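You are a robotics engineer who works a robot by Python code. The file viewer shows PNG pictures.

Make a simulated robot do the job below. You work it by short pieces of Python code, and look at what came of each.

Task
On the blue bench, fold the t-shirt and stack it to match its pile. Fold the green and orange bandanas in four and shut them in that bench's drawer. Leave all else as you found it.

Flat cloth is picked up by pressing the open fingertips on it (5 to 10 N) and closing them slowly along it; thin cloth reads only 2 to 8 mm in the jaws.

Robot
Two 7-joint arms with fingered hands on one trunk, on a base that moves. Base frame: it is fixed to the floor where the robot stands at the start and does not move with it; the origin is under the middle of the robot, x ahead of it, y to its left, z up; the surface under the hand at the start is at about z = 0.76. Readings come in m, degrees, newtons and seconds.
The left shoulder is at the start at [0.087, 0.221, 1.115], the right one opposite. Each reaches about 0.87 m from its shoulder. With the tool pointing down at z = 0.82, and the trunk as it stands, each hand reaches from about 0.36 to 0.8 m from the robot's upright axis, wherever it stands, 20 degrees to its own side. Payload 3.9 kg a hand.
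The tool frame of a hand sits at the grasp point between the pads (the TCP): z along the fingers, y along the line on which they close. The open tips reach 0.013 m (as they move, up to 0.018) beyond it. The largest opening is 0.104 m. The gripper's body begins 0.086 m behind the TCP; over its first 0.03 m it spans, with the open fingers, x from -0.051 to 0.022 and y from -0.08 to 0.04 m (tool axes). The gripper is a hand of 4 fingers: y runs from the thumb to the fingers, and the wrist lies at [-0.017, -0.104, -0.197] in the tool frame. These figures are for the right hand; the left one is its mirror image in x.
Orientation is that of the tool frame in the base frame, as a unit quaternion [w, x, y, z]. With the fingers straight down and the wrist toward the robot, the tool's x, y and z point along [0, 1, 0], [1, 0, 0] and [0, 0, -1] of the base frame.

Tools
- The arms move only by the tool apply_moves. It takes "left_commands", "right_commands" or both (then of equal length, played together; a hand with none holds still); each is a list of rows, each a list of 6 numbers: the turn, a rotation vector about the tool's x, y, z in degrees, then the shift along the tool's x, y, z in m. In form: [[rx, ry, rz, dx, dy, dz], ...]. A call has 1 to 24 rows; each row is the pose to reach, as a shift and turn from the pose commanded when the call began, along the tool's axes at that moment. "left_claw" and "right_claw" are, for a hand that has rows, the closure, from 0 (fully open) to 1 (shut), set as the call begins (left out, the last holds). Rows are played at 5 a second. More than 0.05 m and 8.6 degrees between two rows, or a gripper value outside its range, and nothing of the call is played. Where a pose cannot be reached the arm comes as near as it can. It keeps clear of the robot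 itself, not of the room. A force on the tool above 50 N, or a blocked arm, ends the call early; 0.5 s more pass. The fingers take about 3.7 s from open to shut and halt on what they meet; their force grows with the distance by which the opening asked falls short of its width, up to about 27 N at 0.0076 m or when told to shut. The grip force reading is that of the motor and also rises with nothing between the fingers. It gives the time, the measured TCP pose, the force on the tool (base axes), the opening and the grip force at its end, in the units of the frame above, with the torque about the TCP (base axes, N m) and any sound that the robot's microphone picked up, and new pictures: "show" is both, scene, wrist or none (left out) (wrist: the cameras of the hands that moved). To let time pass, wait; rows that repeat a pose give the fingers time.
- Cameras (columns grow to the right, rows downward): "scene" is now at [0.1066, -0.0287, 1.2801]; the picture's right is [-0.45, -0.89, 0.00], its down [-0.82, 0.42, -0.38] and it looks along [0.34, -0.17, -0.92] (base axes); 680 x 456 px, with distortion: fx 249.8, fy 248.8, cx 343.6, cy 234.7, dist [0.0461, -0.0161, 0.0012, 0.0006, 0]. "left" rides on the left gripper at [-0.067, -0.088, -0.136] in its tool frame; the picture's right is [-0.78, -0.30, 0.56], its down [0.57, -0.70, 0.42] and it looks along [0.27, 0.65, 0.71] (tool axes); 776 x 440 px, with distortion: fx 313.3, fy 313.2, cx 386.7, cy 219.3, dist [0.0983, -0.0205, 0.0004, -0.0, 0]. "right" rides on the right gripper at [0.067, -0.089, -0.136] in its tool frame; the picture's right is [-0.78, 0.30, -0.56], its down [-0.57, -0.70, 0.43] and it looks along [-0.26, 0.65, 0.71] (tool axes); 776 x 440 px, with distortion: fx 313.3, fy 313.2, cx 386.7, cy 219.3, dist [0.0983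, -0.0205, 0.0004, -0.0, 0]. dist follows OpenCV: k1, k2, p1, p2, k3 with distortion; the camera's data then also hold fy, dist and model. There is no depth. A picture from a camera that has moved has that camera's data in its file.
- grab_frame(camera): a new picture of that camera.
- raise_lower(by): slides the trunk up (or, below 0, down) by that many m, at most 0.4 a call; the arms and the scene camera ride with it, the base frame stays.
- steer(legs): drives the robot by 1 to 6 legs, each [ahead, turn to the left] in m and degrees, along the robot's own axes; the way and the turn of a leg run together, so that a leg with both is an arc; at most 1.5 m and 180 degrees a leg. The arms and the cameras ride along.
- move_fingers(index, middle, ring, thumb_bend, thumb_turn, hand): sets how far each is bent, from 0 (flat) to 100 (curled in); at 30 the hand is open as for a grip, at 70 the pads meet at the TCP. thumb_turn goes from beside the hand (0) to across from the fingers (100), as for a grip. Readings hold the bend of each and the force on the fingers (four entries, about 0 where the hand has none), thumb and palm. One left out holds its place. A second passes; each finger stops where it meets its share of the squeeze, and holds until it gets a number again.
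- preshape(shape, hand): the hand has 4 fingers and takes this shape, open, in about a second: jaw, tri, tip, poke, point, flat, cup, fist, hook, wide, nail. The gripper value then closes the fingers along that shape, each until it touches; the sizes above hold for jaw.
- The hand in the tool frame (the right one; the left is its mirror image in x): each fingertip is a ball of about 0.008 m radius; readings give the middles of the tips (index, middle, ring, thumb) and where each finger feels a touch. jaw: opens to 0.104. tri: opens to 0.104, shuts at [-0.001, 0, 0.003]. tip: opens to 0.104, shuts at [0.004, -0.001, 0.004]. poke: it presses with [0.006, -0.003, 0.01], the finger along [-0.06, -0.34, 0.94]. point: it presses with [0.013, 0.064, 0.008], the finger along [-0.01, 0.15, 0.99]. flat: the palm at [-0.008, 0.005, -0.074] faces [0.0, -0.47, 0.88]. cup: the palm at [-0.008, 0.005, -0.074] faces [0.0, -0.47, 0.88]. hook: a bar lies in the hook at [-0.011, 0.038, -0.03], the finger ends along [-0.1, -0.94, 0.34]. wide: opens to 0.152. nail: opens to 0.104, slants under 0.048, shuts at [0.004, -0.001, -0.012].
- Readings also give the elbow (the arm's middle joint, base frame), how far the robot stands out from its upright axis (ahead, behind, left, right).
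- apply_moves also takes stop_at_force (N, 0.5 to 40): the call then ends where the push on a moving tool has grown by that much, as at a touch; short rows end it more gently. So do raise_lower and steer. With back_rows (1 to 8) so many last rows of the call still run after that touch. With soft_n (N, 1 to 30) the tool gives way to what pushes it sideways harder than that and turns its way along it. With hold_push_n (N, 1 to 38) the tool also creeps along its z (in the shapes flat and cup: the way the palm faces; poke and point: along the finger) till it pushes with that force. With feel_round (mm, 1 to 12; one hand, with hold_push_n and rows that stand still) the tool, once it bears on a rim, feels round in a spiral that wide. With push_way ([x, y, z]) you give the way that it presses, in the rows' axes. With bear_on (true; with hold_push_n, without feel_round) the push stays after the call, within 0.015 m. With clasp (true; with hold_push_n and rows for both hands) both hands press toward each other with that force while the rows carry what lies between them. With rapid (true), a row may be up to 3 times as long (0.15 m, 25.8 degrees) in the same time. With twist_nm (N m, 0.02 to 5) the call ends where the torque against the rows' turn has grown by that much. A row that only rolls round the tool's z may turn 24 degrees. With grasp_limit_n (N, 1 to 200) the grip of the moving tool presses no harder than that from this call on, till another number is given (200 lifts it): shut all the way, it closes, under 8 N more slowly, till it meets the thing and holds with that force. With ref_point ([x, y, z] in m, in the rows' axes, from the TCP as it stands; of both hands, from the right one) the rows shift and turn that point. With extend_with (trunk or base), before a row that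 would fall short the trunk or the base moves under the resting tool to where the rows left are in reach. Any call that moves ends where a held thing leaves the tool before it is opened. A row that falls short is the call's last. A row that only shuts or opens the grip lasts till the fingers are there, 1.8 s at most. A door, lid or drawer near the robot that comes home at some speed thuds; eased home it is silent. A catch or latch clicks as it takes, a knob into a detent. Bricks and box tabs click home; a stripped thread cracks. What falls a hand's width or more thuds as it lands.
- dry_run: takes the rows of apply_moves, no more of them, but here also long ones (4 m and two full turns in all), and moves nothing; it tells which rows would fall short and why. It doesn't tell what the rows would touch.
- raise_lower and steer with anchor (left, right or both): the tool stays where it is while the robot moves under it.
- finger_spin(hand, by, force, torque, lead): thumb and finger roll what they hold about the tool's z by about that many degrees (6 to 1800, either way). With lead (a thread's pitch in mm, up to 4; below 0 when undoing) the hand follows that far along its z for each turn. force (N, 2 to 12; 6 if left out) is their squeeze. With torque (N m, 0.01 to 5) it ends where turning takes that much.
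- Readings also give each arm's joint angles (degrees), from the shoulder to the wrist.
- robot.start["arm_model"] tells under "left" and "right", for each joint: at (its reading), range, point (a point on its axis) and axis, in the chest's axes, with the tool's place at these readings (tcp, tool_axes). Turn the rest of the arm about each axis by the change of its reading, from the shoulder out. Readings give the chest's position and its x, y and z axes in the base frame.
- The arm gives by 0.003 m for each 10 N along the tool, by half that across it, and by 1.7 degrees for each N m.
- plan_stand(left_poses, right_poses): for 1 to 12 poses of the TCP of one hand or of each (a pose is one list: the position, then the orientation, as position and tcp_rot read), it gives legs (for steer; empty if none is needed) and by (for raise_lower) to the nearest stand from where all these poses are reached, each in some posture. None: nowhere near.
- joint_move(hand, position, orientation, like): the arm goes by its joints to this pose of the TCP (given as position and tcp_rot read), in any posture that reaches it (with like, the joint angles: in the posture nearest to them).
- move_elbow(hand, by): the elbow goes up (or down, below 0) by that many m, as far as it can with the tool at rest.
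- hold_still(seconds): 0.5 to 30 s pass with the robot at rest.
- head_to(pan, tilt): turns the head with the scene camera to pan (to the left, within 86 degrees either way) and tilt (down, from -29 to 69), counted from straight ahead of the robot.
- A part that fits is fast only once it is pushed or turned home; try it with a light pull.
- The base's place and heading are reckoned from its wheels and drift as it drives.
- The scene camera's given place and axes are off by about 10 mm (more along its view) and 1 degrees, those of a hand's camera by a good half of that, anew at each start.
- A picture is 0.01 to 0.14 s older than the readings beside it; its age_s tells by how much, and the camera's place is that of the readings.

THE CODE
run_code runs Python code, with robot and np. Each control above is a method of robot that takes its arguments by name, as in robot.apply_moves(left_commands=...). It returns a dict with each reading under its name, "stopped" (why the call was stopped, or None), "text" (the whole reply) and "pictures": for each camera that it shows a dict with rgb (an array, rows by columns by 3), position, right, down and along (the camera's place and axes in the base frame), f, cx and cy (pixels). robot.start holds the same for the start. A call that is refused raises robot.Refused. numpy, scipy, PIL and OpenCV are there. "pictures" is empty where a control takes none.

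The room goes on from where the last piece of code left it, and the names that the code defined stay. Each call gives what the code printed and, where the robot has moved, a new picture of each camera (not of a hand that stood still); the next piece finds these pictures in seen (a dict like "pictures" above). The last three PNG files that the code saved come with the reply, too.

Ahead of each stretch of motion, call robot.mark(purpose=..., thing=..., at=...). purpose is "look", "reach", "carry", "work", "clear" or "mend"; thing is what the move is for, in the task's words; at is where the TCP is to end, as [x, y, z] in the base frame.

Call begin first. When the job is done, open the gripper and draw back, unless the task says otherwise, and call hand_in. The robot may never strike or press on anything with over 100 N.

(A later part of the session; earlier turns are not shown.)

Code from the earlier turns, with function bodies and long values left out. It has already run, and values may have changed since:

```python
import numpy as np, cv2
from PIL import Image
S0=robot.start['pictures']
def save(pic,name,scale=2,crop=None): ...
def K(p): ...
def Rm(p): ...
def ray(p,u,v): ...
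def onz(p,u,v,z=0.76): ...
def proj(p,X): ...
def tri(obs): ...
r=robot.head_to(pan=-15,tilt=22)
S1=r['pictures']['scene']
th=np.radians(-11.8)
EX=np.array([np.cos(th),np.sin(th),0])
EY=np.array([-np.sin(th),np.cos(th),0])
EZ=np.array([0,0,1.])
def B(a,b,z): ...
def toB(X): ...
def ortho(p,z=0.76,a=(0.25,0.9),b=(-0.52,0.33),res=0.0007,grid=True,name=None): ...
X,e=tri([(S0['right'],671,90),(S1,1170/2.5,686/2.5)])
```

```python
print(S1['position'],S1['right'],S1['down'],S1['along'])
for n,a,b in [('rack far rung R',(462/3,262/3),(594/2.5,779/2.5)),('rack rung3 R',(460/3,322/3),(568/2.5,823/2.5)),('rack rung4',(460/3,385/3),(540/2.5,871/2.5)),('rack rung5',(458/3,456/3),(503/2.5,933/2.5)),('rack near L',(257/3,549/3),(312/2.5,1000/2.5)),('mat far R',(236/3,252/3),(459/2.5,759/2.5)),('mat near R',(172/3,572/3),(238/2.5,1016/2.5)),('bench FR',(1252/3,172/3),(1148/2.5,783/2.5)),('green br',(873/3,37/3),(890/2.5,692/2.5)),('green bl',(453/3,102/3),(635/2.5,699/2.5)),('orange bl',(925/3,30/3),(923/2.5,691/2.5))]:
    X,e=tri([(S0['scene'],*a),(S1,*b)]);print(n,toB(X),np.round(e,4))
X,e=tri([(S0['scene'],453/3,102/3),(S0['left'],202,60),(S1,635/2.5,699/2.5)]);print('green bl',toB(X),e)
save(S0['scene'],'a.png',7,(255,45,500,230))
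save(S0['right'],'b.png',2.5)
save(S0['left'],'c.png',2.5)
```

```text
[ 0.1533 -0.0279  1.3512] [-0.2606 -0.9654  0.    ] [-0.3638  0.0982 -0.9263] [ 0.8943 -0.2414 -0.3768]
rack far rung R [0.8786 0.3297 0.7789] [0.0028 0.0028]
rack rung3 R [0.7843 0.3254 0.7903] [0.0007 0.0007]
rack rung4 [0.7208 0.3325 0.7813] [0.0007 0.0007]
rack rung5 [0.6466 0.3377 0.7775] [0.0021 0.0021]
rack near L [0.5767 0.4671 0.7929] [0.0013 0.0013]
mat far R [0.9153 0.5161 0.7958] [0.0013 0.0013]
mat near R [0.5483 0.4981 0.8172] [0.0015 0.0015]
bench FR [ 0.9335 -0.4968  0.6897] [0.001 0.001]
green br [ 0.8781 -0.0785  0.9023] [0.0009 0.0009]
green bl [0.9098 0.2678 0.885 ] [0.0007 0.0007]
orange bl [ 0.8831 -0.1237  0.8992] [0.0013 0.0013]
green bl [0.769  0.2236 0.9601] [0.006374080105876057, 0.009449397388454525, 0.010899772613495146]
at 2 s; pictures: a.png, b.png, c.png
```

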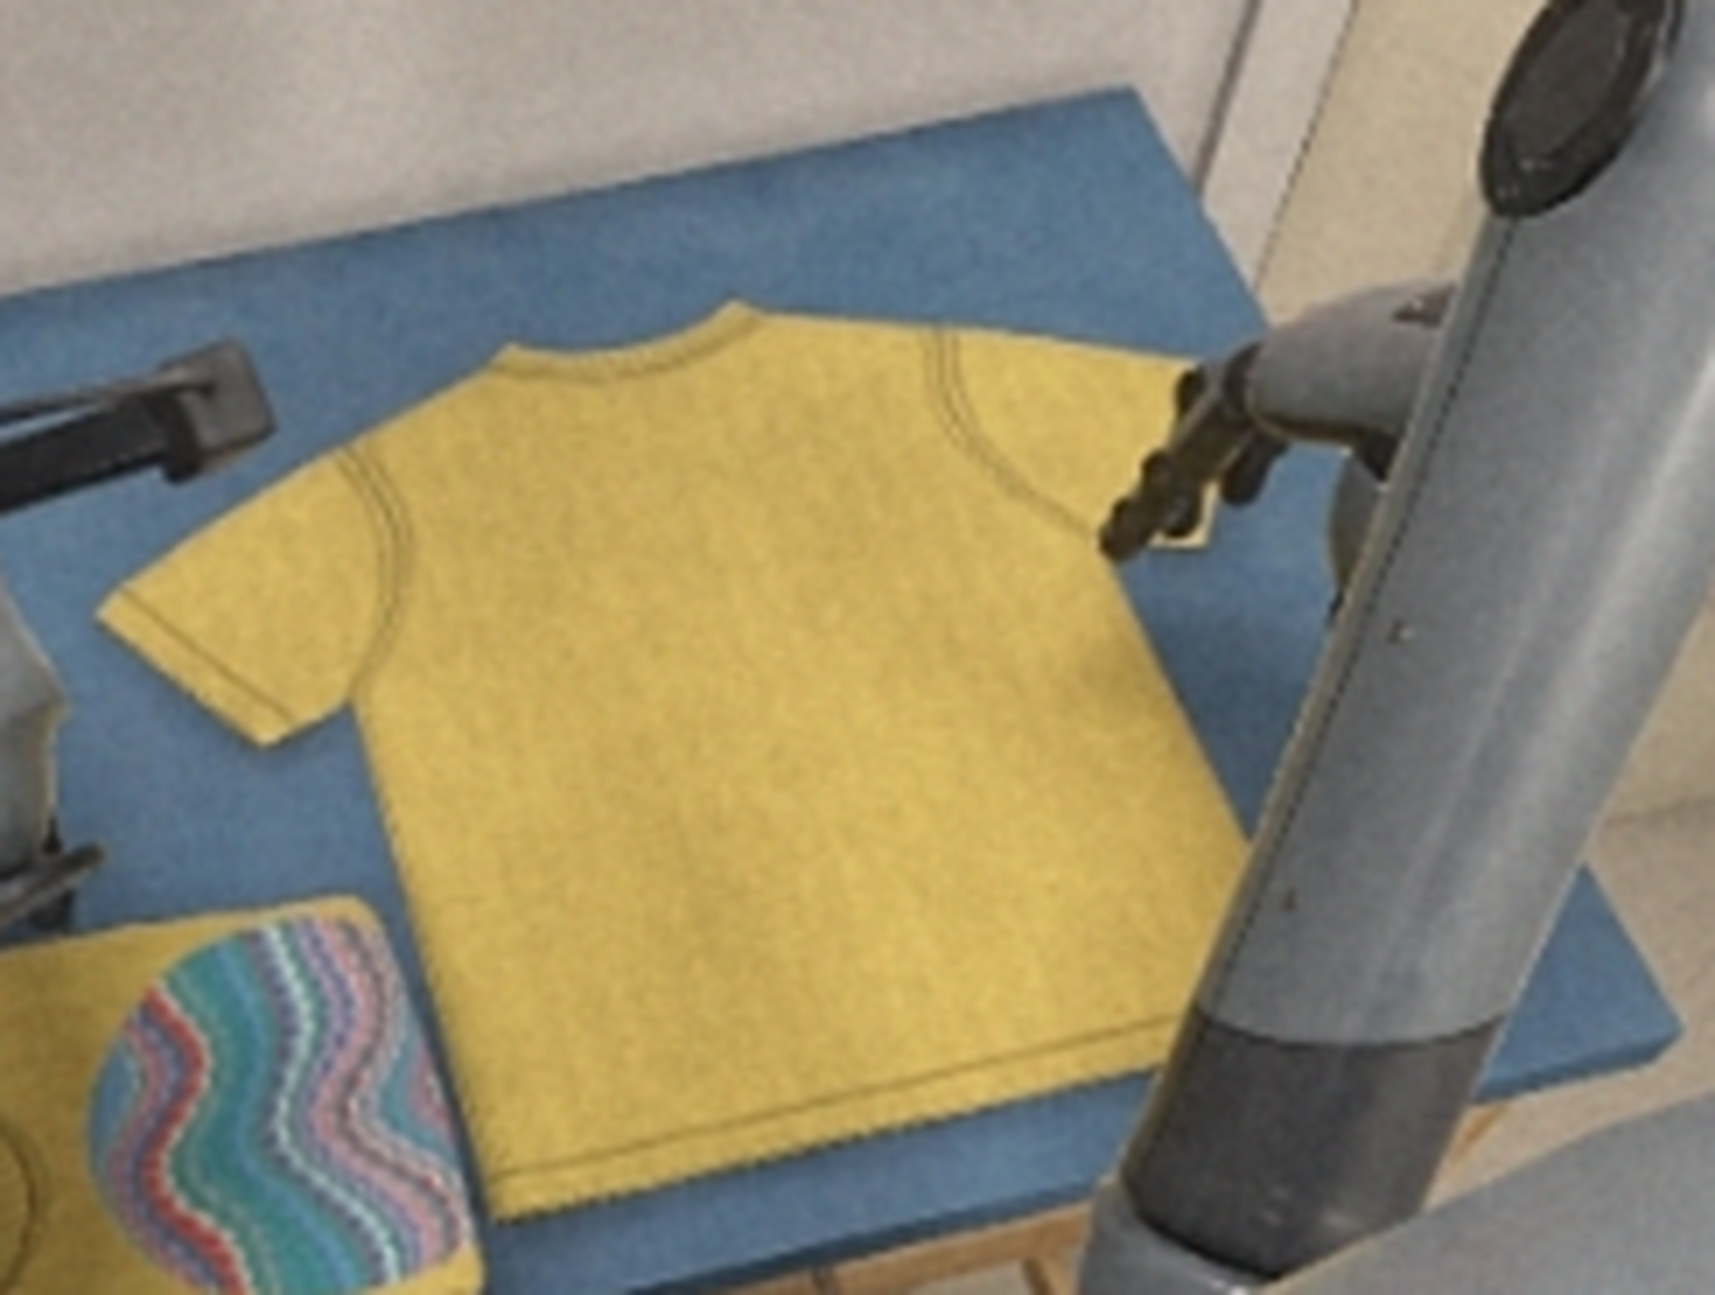

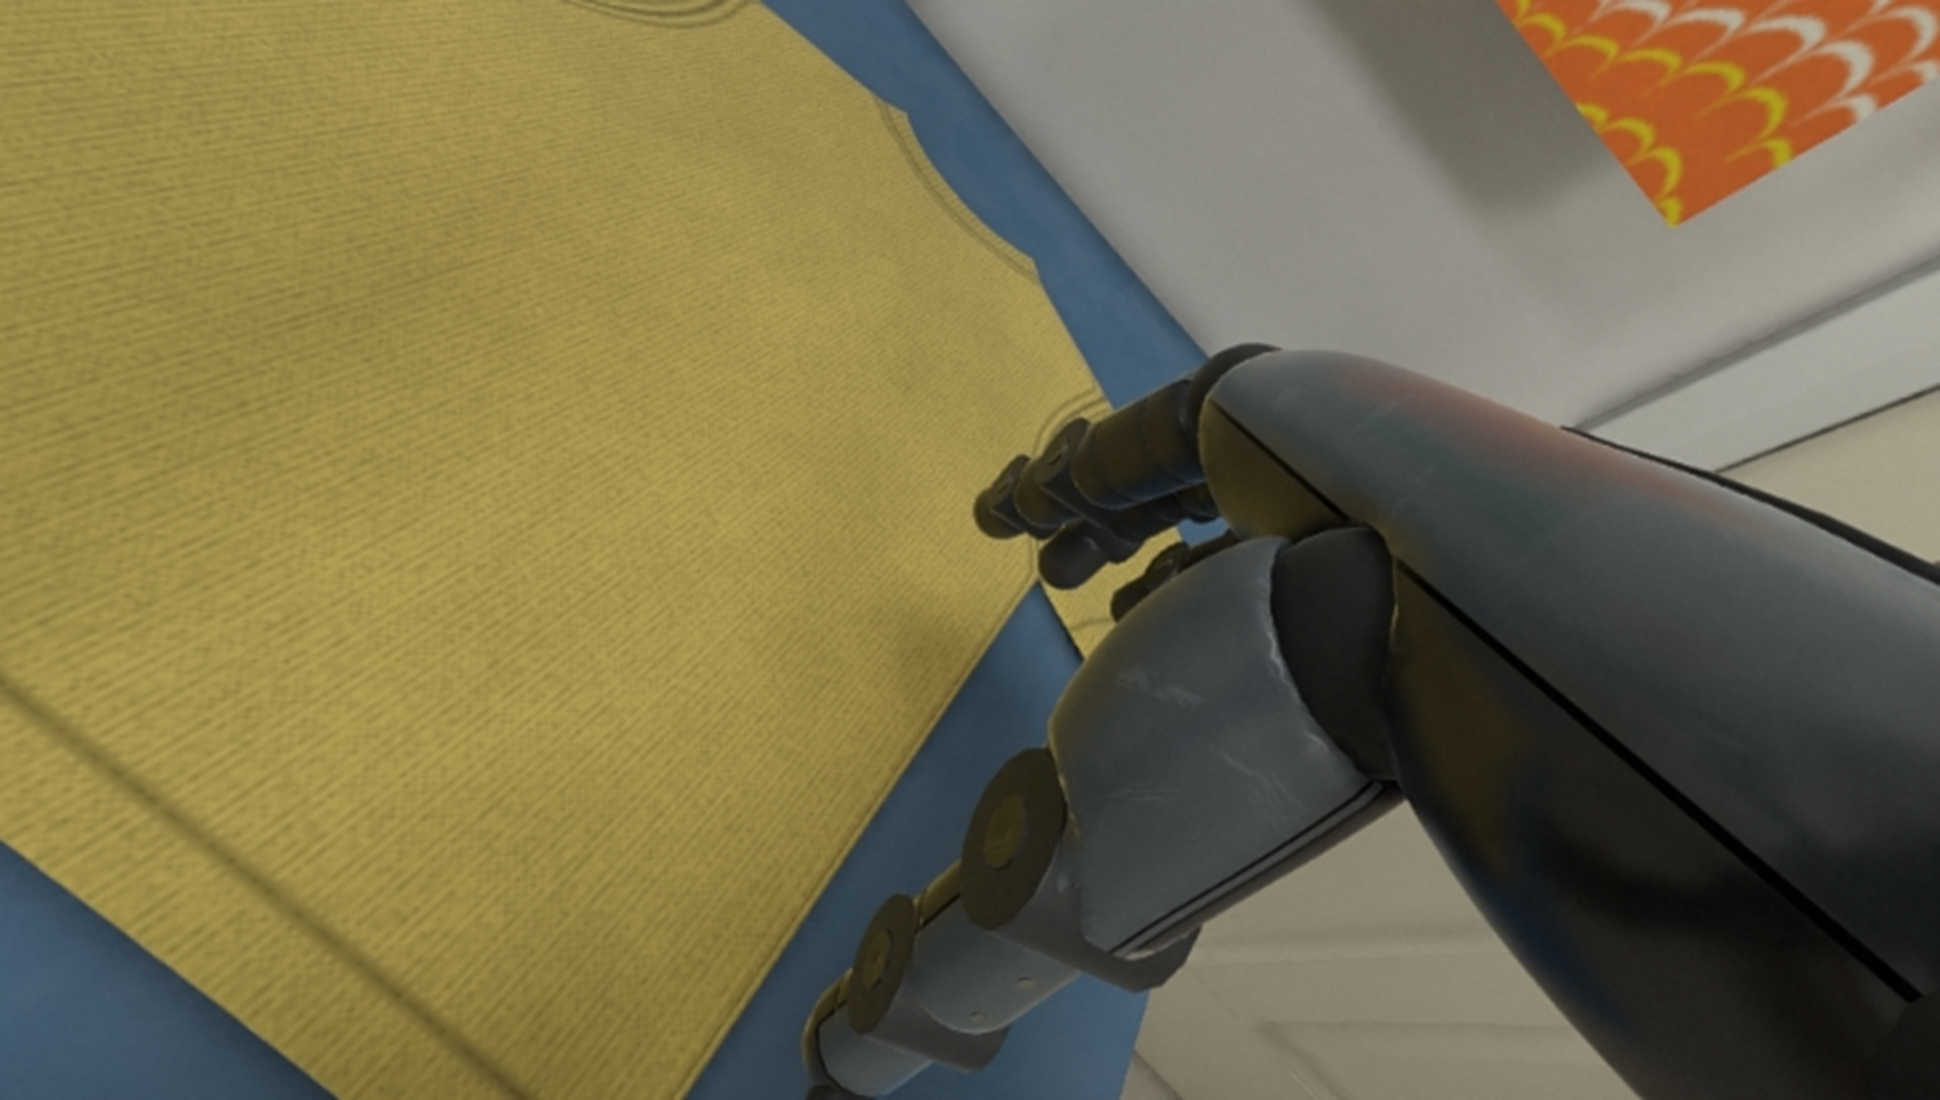

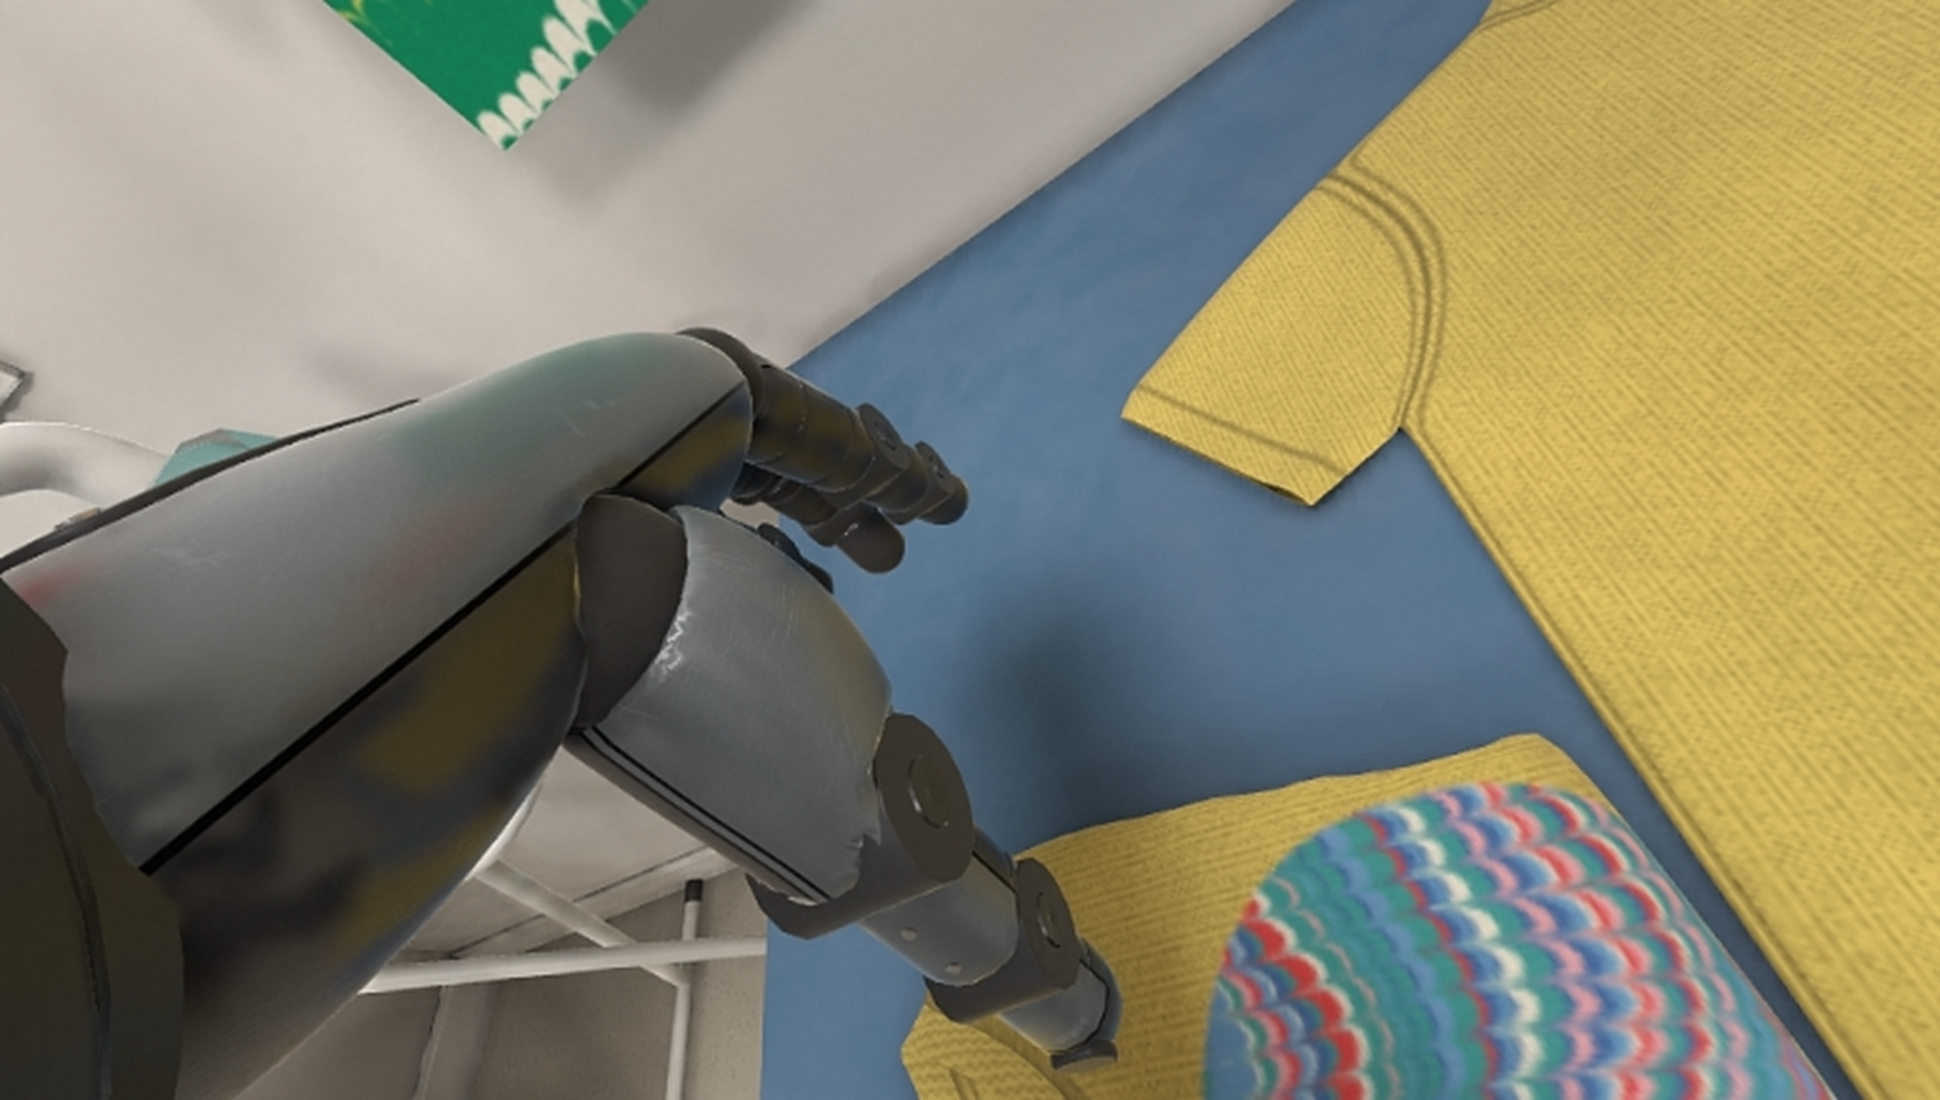

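```python
from scipy.spatial.transform import Rotation as Rot
from scipy.optimize import least_squares
def q2R(q): return Rot.from_quat([q[1],q[2],q[3],q[0]]).as_matrix()
def R2q(R): q=Rot.from_matrix(R).as_quat(); return [q[3],q[0],q[1],q[2]]
CAL={c:np.zeros(6) for c in ('scene','left','right')}
def cor(p,c,x=None):
    x=CAL[c] if x is None else x
    R=Rm(p);U,_,V=np.linalg.svd(R);R=U@V
    q=dict(p);q['position']=np.array(p['position'])+R@x[:3];R2=R@Rot.from_rotvec(x[3:]).as_matrix()
    q['right'],q['down'],q['along']=R2[:,0],R2[:,1],R2[:,2];return q
def px(x,y,s,o=(0,0)): return (o[0]+(x+.5)/s-.5,o[1]+(y+.5)/s-.5)
def tip(r,h,i): return np.array(r[h+'_position'])+q2R(r[h+'_tcp_rot'])@np.array(r[h+'_fingertips'][i])
OBS=[]
def add(p,c,s,o,d):
    for n,(x,y) in d.items(): OBS.append((p,c,n,px(x,y,s,o)))
add(S0['scene'],'scene',7,(255,45),dict(cuffTL=(95,612),cuffBL=(262,748),pitL=(355,700),shL=(352,442),colL=(512,343),colR=(735,298),shR=(938,323),FR=(1133,87),Ri=(1117,540),hemL=(495,1222),NR=(1685,1028),cuffBR=(1205,547)))
add(S0['scene'],'scene',3,(0,0),dict(gbl=(453,102),gbr=(873,37),obl=(925,30),NL=(582,797)))
add(S0['left'],'left',2.5,(0,0),dict(cuffTL=(1121,415),cuffBL=(1312,506),pitL=(1404,428),shL=(1336,177),gbl=(506,151),Li=(945,500),Lm=(878,547)))
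add(S0['right'],'right',2.5,(0,0),dict(colL=(907,110),colR=(1034,258),shR=(1103,396),pitR=(1038,580),obr=(1673,228),Ri=(999,513),Rm=(1065,562)))
add(S1,'scene',2.5,(0,0),dict(colL=(936,833),colR=(1018,830),FR=(1148,783),FL=(637,800),gbl=(635,699),gbr=(890,692),obl=(923,691),obr=(1170,686),cuffBL=(833,979),pitL=(866,962),cuffTR=(1212,893),Ri=(1178,962)))
st=robot.start
FIX=dict(Ri=tip(st,'right',0),Rm=tip(st,'right',1),Li=tip(st,'left',0),Lm=tip(st,'left',1))
ZP={n:0.765 for n in 'cuffTL cuffBL pitL shL colL colR shR pitR hemL cuffBR cuffTR'.split()};ZP.update({n:0.76 for n in 'FR NR NL FL'.split()})
def BA(verbose=True):
    names=sorted({o[2] for o in OBS})
    X0=[]
    for n in names:
        ob=[(cor(o[0],o[1]),*o[3]) for o in OBS if o[2]==n]
        X0.append(FIX[n] if n in FIX else onz(*ob[0],ZP[n]) if n in ZP else tri(ob)[0])
    x0=np.concatenate([CAL['scene'],CAL['left'],CAL['right'],[0],np.ravel(X0)])
    def f(x):
        C=dict(scene=x[:6],left=x[6:12],right=x[12:18]);dz=x[18];P=dict(zip(names,x[19:].reshape(-1,3)));r=[]
        for p,c,n,uv in OBS: r+=list((proj(cor(p,c,C[c]),P[n])[0]-uv)/(0.7 if c=='scene' else 1.2))
        for c,s in (('scene',1),('left',.55),('right',.55)): r+=list(C[c][:3]/(0.007*s))+list(C[c][3:]/(0.011*s))
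        for n in names:
            if n in FIX: r+=list((P[n]-FIX[n])/0.002)
            if n in ZP: r.append((P[n][2]-ZP[n]-dz)/0.0015)
        r.append(dz/DZS)
        return np.array(r)
    s=least_squares(f,x0,loss='soft_l1');x=s.x
    CAL.update(scene=x[:6],left=x[6:12],right=x[12:18]);P=dict(zip(names,x[19:].reshape(-1,3)))
    if verbose:
        print(CAL,'dz',x[18],'cost',s.cost)
        for n in names: print(n,toB(P[n]),[np.round(proj(cor(o[0],o[1]),P[n])[0]-o[3],1).tolist() for o in OBS if o[2]==n])
    return P
DZS=0.004
PT=BA()
ortho(cor(S0['scene'],'scene'),z=0.765,name='o0.png')
```

```text
{'scene': array([-0.0092,  0.0078, -0.0094,  0.0051, -0.007 , -0.0005]), 'left': array([-0.0011,  0.0003, -0.0075,  0.0017,  0.0028, -0.0019]), 'right': array([ 0.0012, -0.0027,  0.0014, -0.0008, -0.0039, -0.0098])} dz 0.0009161226230469602 cost 13.27063250293865
FL [0.8466 0.2821 0.7609] [[0.0, 0.0]]
FR [ 0.8454 -0.4264  0.7609] [[-0.2, 0.0], [0.3, -0.1]]
Li [0.5565 0.101  0.8795] [[-0.4, 0.1]]
Lm [0.5523 0.1245 0.8801] [[-0.1, 0.1]]
NL [0.3303 0.281  0.7609] [[-0.0, 0.0]]
NR [ 0.33   -0.4297  0.7609] [[-0.0, 0.0]]
Ri [ 0.517  -0.2749  0.8432] [[0.8, -0.3], [0.6, -0.4], [-0.6, 1.3]]
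Rm [ 0.5224 -0.2979  0.8427] [[0.0, 0.1]]
colL [ 0.7595 -0.1177  0.7658] [[-0.4, -0.1], [-0.9, 0.1], [1.7, -0.4]]
colR [ 0.7588 -0.2155  0.7662] [[0.1, -0.0], [-0.2, 0.4], [-0.2, -0.2]]
cuffBL [0.5764 0.0204 0.7659] [[0.4, 0.2], [0.2, 0.3], [-0.5, -0.7]]
cuffBR [ 0.5762 -0.3529  0.7659] [[0.0, 0.0]]
cuffTL [0.6582 0.0718 0.766 ] [[-0.2, 0.1], [0.1, -0.2]]
cuffTR [ 0.6564 -0.4034  0.7659] [[0.0, -0.0]]
gbl [0.7802 0.2413 0.9583] [[0.0, -0.4], [0.1, 0.2], [-0.1, 0.5]]
gbr [ 0.7827 -0.0535  0.9569] [[0.1, -0.0], [-0.1, 0.0]]
hemL [ 0.3622 -0.0168  0.7659] [[0.0, 0.0]]
obl [ 0.7893 -0.0935  0.953 ] [[0.1, -0.0], [-0.2, 0.0]]
obr [ 0.7804 -0.3888  0.9577] [[-0.2, -0.2], [0.3, -0.1]]
pitL [ 0.5905 -0.015   0.7659] [[-0.6, 0.2], [0.1, 0.0], [0.5, -0.1]]
pitR [ 0.5902 -0.3182  0.7659] [[0.0, 0.0]]
shL [ 0.7187 -0.0416  0.7659] [[-0.2, 0.7], [-0.1, -0.6]]
shR [ 0.7209 -0.292   0.7659] [[-0.1, 0.3], [0.4, -0.1]]
at 2 s; pictures: o0.png
```

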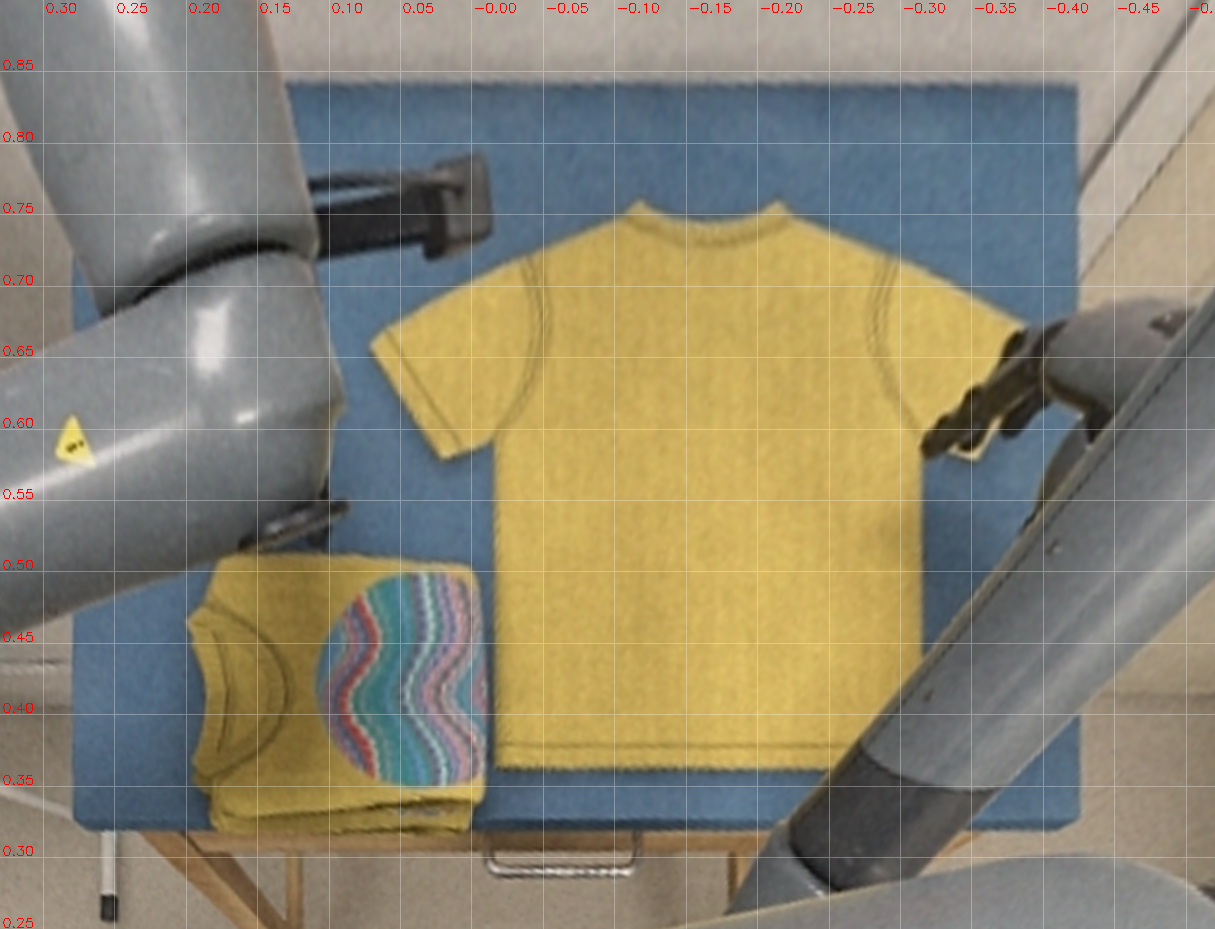

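```python
AM=robot.start['arm_model']
def fk(h,q,chest=np.zeros(3),Rc=np.eye(3)):
    m=AM[h];R=np.eye(3);t=np.zeros(3);pts=[]
    for i in range(7):
        p=np.array(m['point'][i]);pts.append(chest+Rc@(R@p+t))
        ax=np.array(m['axis'][i]);Ri=Rot.from_rotvec(ax/np.linalg.norm(ax)*np.radians(q[i]-m['at'][i])).as_matrix()
        t=R@(p-Ri@p)+t;R=R@Ri
    A=np.array(m['tool_axes']).T
    return chest+Rc@(R@np.array(m['tcp'])+t),Rc@R@A,np.array(pts)
RB=np.stack([EX,EY,EZ],1)
D0=np.array([[0,1,0],[1,0,0],[0,0,-1.]]).T
def ori(yaw=0,roll=0,pitch=0):
    # bench axes: yaw about z first, then roll about a and pitch about b
    return RB@Rot.from_euler('y',pitch,degrees=True).as_matrix()@Rot.from_euler('x',roll,degrees=True).as_matrix()@Rot.from_euler('z',yaw,degrees=True).as_matrix()@D0
def ik(h,P,R,q0,chest,Rc=np.eye(3),w=0.0004):
    m=AM[h];lo,hi=np.array(m['range']).T;q0=np.clip(np.array(q0,float),lo+.1,hi-.1)
    mid=(lo+hi)/2;half=(hi-lo)/2
    def f(q):
        p,r,_=fk(h,q,chest,Rc)
        return np.concatenate([(p-P)*10,Rot.from_matrix(r@R.T).as_rotvec()*2,w*20*((q-mid)/half)**3,(q-q0)*w*.05])
    s=least_squares(f,q0,bounds=(lo,hi),max_nfev=60);p,r,pts=fk(h,s.x,chest,Rc)
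    return s.x,np.linalg.norm(p-P),np.degrees(np.linalg.norm(Rot.from_matrix(r@R.T).as_rotvec())),pts
def test(h,poses,dz,q0=None,chest=None,Rc=np.eye(3)):
    q=np.array(q0 if q0 is not None else AM[h]['at']);c=np.array([0,0,1.1065+dz]) if chest is None else chest
    for P,R in poses:
        q,e,a,pts=ik(h,P,R,q,c,Rc);print('  ',h,toB(P).round(3),'err %.3f %.1f'%(e,a),q.round(0),'elb',toB(pts[3]).round(2),'wr',toB(pts[5]).round(2))
Lp=[(B(.378,-.04,.775),ori(-90)),(B(.378,-.09,.82),ori(-90,20)),(B(.378,-.14,.785),ori(-90,40)),(B(.378,-.3,.775),ori(-90)),(B(.378,-.19,.785),ori(-90,-30))]
Rp=[(B(.65,.04,.775),ori(90)),(B(.65,-.09,.87),ori(90,15)),(B(.65,-.21,.785),ori(90,30)),(B(.65,-.37,.775),ori(90)),(B(.65,-.12,.785),ori(90,-40))]
for dz in (0,.1,.2):
    print(dz);test('left',Lp,dz);test('right',Rp,dz)
```

```text
0
   left [ 0.378 -0.04   0.775] err 0.000 0.0 [ 51.  34. -70. 119.  67. -59. -14.] elb [0.24 0.38 0.97] wr [0.39 0.06 0.97]
   left [ 0.378 -0.09   0.82 ] err 0.000 0.0 [ 84.  20. -83. 109.  80. -65.   5.] elb [0.33 0.28 1.09] wr [ 0.39 -0.06  1.04]
   left [ 0.378 -0.14   0.785] err 0.000 0.0 [ 96.  -6. -90.  81.  91. -75.   3.] elb [0.32 0.14 1.11] wr [ 0.39 -0.19  1.  ]
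   left [ 0.378 -0.3    0.775] err 0.000 0.0 [ 84. -11. -87.  75.  79. -40.   1.] elb [0.31 0.14 1.05] wr [ 0.39 -0.2   0.97]
   left [ 0.378 -0.19   0.785] err 0.000 0.0 [ 48.  19. -74. 106.  74. -29. -26.] elb [0.25 0.32 0.93] wr [ 0.39 -0.    0.9 ]
   right [0.65  0.04  0.775] err 0.000 0.0 [ 42.  17. -16.  73.  59. -85. -52.] elb [ 0.35 -0.21  0.92] wr [ 0.67 -0.06  0.97]
   right [ 0.65 -0.09  0.87] err 0.000 0.0 [ 36.  46. -13.  84.  97. -83. -56.] elb [ 0.34 -0.34  0.97] wr [ 0.67 -0.24  1.03]
   right [ 0.65  -0.21   0.785] err 0.000 0.0 [ 33.  48.  -8.  55. 114. -90. -88.] elb [ 0.32 -0.36  0.97] wr [ 0.67 -0.4   0.9 ]
   right [ 0.65  -0.37   0.775] err 0.000 0.0 [ 40.  61. -25.  51. 103. -90. -91.] elb [ 0.33 -0.39  1.03] wr [ 0.67 -0.47  0.97]
   right [ 0.65  -0.12   0.785] err 0.000 0.0 [ 72.  51. -80.  80.  86. -78. -34.] elb [ 0.4  -0.29  1.09] wr [ 0.67 -0.07  1.  ]
0.1
   left [ 0.378 -0.04   0.775] err 0.000 0.0 [ 41.  28. -74. 108.  60. -54. -23.] elb [0.21 0.36 1.02] wr [0.39 0.06 0.97]
   left [ 0.378 -0.09   0.82 ] err 0.000 0.0 [ 68.  14. -87. 101.  66. -64.   0.] elb [0.31 0.28 1.11] wr [ 0.39 -0.06  1.04]
   left [ 0.378 -0.14   0.785] err 0.000 0.0 [ 77. -14. -94.  68.  75. -74.  -2.] elb [0.3  0.13 1.12] wr [ 0.39 -0.19  1.  ]
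   left [ 0.378 -0.3    0.775] err 0.000 0.0 [ 67. -19. -90.  59.  72. -38. -10.] elb [0.27 0.12 1.08] wr [ 0.39 -0.2   0.97]
   left [ 0.378 -0.19   0.785] err 0.000 0.0 [ 37.  13. -73.  91.  83. -30. -50.] elb [0.21 0.29 0.98] wr [ 0.39 -0.    0.9 ]
   right [0.65  0.04  0.775] err 0.000 0.0 [ 41.   7.  -8.  57.  48. -78. -66.] elb [ 0.33 -0.16  1.01] wr [ 0.67 -0.06  0.97]
   right [ 0.65 -0.09  0.87] err 0.000 0.0 [ 31.  31.  -5.  76.  81. -86. -67.] elb [ 0.32 -0.29  1.01] wr [ 0.67 -0.24  1.03]
   right [ 0.65  -0.21   0.785] err 0.004 1.3 [  46.   35.    5.   21.   90.  -94. -109.] elb [ 0.37 -0.29  1.08] wr [ 0.66 -0.4   0.91]
   right [ 0.65  -0.37   0.775] err 0.003 1.1 [  48.   46.  -23.   21.   91.  -86. -109.] elb [ 0.37 -0.32  1.11] wr [ 0.66 -0.47  0.97]
   right [ 0.65  -0.12   0.785] err 0.000 0.0 [ 60.  40. -74.  68.  75. -73. -38.] elb [ 0.4  -0.27  1.12] wr [ 0.67 -0.07  1.  ]
0.2
   left [ 0.378 -0.04   0.775] err 0.000 0.0 [ 35.  21. -77.  91.  59. -46. -35.] elb [0.19 0.33 1.08] wr [0.39 0.06 0.97]
   left [ 0.378 -0.09   0.82 ] err 0.000 0.0 [ 53.   7. -88.  86.  54. -62.  -9.] elb [0.26 0.25 1.13] wr [ 0.39 -0.06  1.04]
   left [ 0.378 -0.14   0.785] err 0.004 1.1 [ 60. -23. -99.  47.  65. -68. -11.] elb [0.25 0.1  1.16] wr [ 0.39 -0.18  1.01]
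   left [ 0.378 -0.3    0.775] err 0.019 3.7 [ 54. -23. -97.  46.  70. -27. -20.] elb [0.23 0.11 1.14] wr [ 0.38 -0.17  0.98]
   left [ 0.378 -0.19   0.785] err 0.000 0.0 [ 30.   2. -67.  67.  96. -35. -79.] elb [0.18 0.23 1.06] wr [ 0.39 -0.    0.9 ]
   right [0.65  0.04  0.775] err 0.004 1.1 [ 55.  10. -44.  21.  91. -54. -83.] elb [ 0.37 -0.14  1.16] wr [ 0.66 -0.07  0.97]
   right [ 0.65 -0.09  0.87] err 0.000 0.0 [  74.    5.  121.   36.  -44.  -89. -121.] elb [ 0.4  -0.13  1.22] wr [ 0.67 -0.24  1.03]
   right [ 0.65  -0.21   0.785] err 0.028 8.8 [  40.   31.    3.   20.   90.  -83. -117.] elb [ 0.35 -0.28  1.14] wr [ 0.62 -0.38  0.94]
   right [ 0.65  -0.37   0.775] err 0.024 7.2 [  41.   41.  -23.   21.   91.  -73. -114.] elb [ 0.35 -0.31  1.17] wr [ 0.63 -0.45  0.99]
   right [ 0.65  -0.12   0.785] err 0.000 0.0 [ 53.  22. -67.  40.  66. -66. -50.] elb [ 0.37 -0.19  1.16] wr [ 0.67 -0.07  1.  ]
at 2 s; pictures: none, as the robot has not moved
```

```python
from scipy.interpolate import PchipInterpolator, CubicSpline
from scipy.spatial.transform import Slerp
ST=r
def pose(h): return np.array(ST[h+'_position'],float),q2R(ST[h+'_tcp_rot'])
def rows_from(h,poses):
    P0,R0=pose(h)
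    out=[]
    for P,R in poses:
        out.append([float(v) for v in list(np.degrees(Rot.from_matrix(R0.T@R).as_rotvec()))+list(R0.T@(P-P0))])
    return out
def dense(h,wps,n,ease=0.6,ts=None,start=None):
    P0,R0=pose(h) if start is None else start
    Ps=np.array([P0]+[w[0] for w in wps]);Rs=[R0]+[w[1] for w in wps]
    if ts is None:
        d=[max(np.linalg.norm(Ps[i+1]-Ps[i]),Rot.from_matrix(Rs[i].T@Rs[i+1]).magnitude()*0.2,1e-4) for i in range(len(wps))]
        ts=np.cumsum(d)/np.sum(d)
    ts=np.concatenate([[0],ts]);ts[-1]=1
    u=np.arange(1,n+1)/n;u=np.clip((1-ease)*u+ease*(3*u*u-2*u**3),0,1)
    return list(zip(PchipInterpolator(ts,Ps)(u),Slerp(ts,Rot.from_matrix(Rs))(u).as_matrix()))
def rep(r):
    print('stopped:',r['stopped'],'t',r['t'])
    for h in ('left','right'):
        Rr=RB.T@q2R(r[h+'_tcp_rot'])
        print(' ',h,'P',toB(r[h+'_position']).round(4),'z',Rr[:,2].round(2),'y',Rr[:,1].round(2),'F',toB(r[h+'_wrist_force']).round(1),'gap',r[h+'_finger_gap'],'grip',r[h+'_gripper_force'],'ff',r[h+'_finger forces'],'\n      q',r[h+'_joint angles'],'elb',toB(r[h+'_elbow']).round(2))
    known=set(robot.start.keys())
    ex={k:v for k,v in r.items() if k not in known}
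    if ex: print('  extra',ex)
    print('  base',r['robot x, y, heading'],'chest',r['chest position'])
def mk(L,R,n,ease,ts):
    kw={}
    if L is not None: kw['left_commands']=rows_from('left',dense('left',L,n,ease,ts))
    if R is not None: kw['right_commands']=rows_from('right',dense('right',R,n,ease,ts))
    return kw
def dry(L=None,R=None,n=12,ease=0.6,ts=None):
    d=robot.dry_run(**mk(L,R,n,ease,ts));print(d['text']);return d
def go(L=None,R=None,n=12,ease=0.6,ts=None,quiet=False,**k):
    global ST
    ST=robot.apply_moves(**mk(L,R,n,ease,ts),**k)
    if not quiet: rep(ST)
    return ST
def mark(p,thing,at=None):
    if at is None: robot.mark(purpose=p,thing=thing)
    else: robot.mark(purpose=p,thing=thing,at=[round(float(v),3) for v in at])
L=[(B(.40,-.01,.865),ori(-62)),(B(.379,-.041,.805),ori(-90))]
R=[(B(.585,-.08,.86),ori(62)),(B(.648,.036,.805),ori(90))]
d=dry(L,R,18,ts=[.62,1])
```

```text
every row is in reach
left fingertips at the last pose, as now bent (base frame): [[0.339, -0.173, 0.802], [0.361, -0.179, 0.801], [0.385, -0.184, 0.805], [0.375, -0.059, 0.804]]
right fingertips at the last pose, as now bent (base frame): [[0.642, -0.037, 0.802], [0.665, -0.041, 0.801], [0.688, -0.047, 0.805], [0.629, -0.156, 0.804]]
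at 2 s; pictures: scene
```

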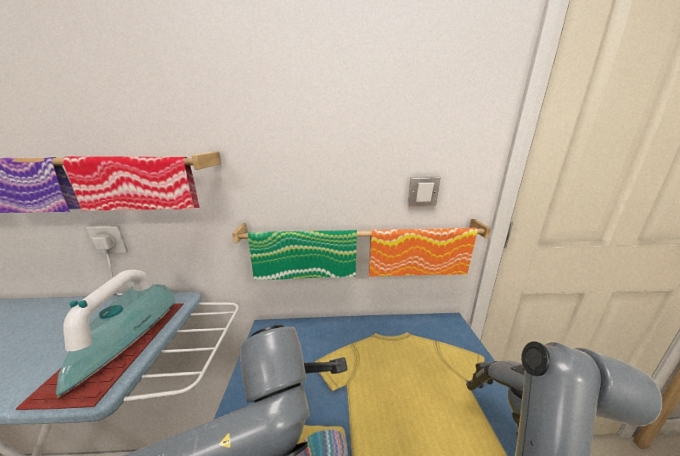

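```python
mark('look','t-shirt')
ST=robot.head_to(pan=-18,tilt=48)
S2=ST['pictures']['scene']
mark('reach','t-shirt',L[-1][0])
go(L,R,18,ts=[.62,1],left_claw=0.72,right_claw=0.68,show='both')
print(ST['left_fingertips'],ST['right_fingertips'],ST['left_bend'])
def pics(r=None,z=0.765,sc=True):
    p=(r or ST)['pictures']
    return {c:cor(p[c],c) for c in p}
p=pics();A1=p
save(p['left'],'a.png',2);save(p['right'],'b.png',2);save(p['scene'],'c.png',2.5)
```

```text
stopped: None t 7.0
  left P [ 0.3791 -0.0411  0.8049] z [-0.  0. -1.] y [ 0. -1. -0.] F [-0.1  0.1  0. ] gap 0.0286 grip 0.0 ff [0.0, 0.1, 0.0, 0.0, 0.0, 0.0] 
      q [58.3, 36.3, -71.9, 121.7, 71.9, -56.8, -9.9] elb [0.26 0.39 1.  ]
  right P [0.6477 0.0356 0.8053] z [ 0. -0. -1.] y [ 0.  1. -0.] F [0.1 0.  0.1] gap 0.0333 grip 0.0 ff [0.0, 0.0, 0.1, 0.0, 0.0, 0.0] 
      q [42.0, 13.3, -9.5, 76.6, 53.0, -92.0, -51.3] elb [ 0.34 -0.19  0.92]
  extra {"left joints allow a turn about the tool's z of": [60.0, -90.0], "right joints allow a turn about the tool's z of": [30.0, -50.0]}
  base [0.0027, -0.0, 0.1] chest [0.0001, -0.0002, 1.1063]
[[-0.0092, 0.0224, 0.004], [0.011, 0.0221, 0.0026], [0.0315, 0.0231, -0.0004], [-0.0006, -0.0239, 0.0033]] [[0.0089, 0.0245, 0.004], [-0.0103, 0.0251, 0.0035], [-0.0323, 0.0254, 0.0007], [-0.0001, -0.0247, 0.0027]] [59.0, 59.0, 59.0, 59.0, 100.0]
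at 7 s; pictures: scene, right, left, a.png, b.png, c.png
```

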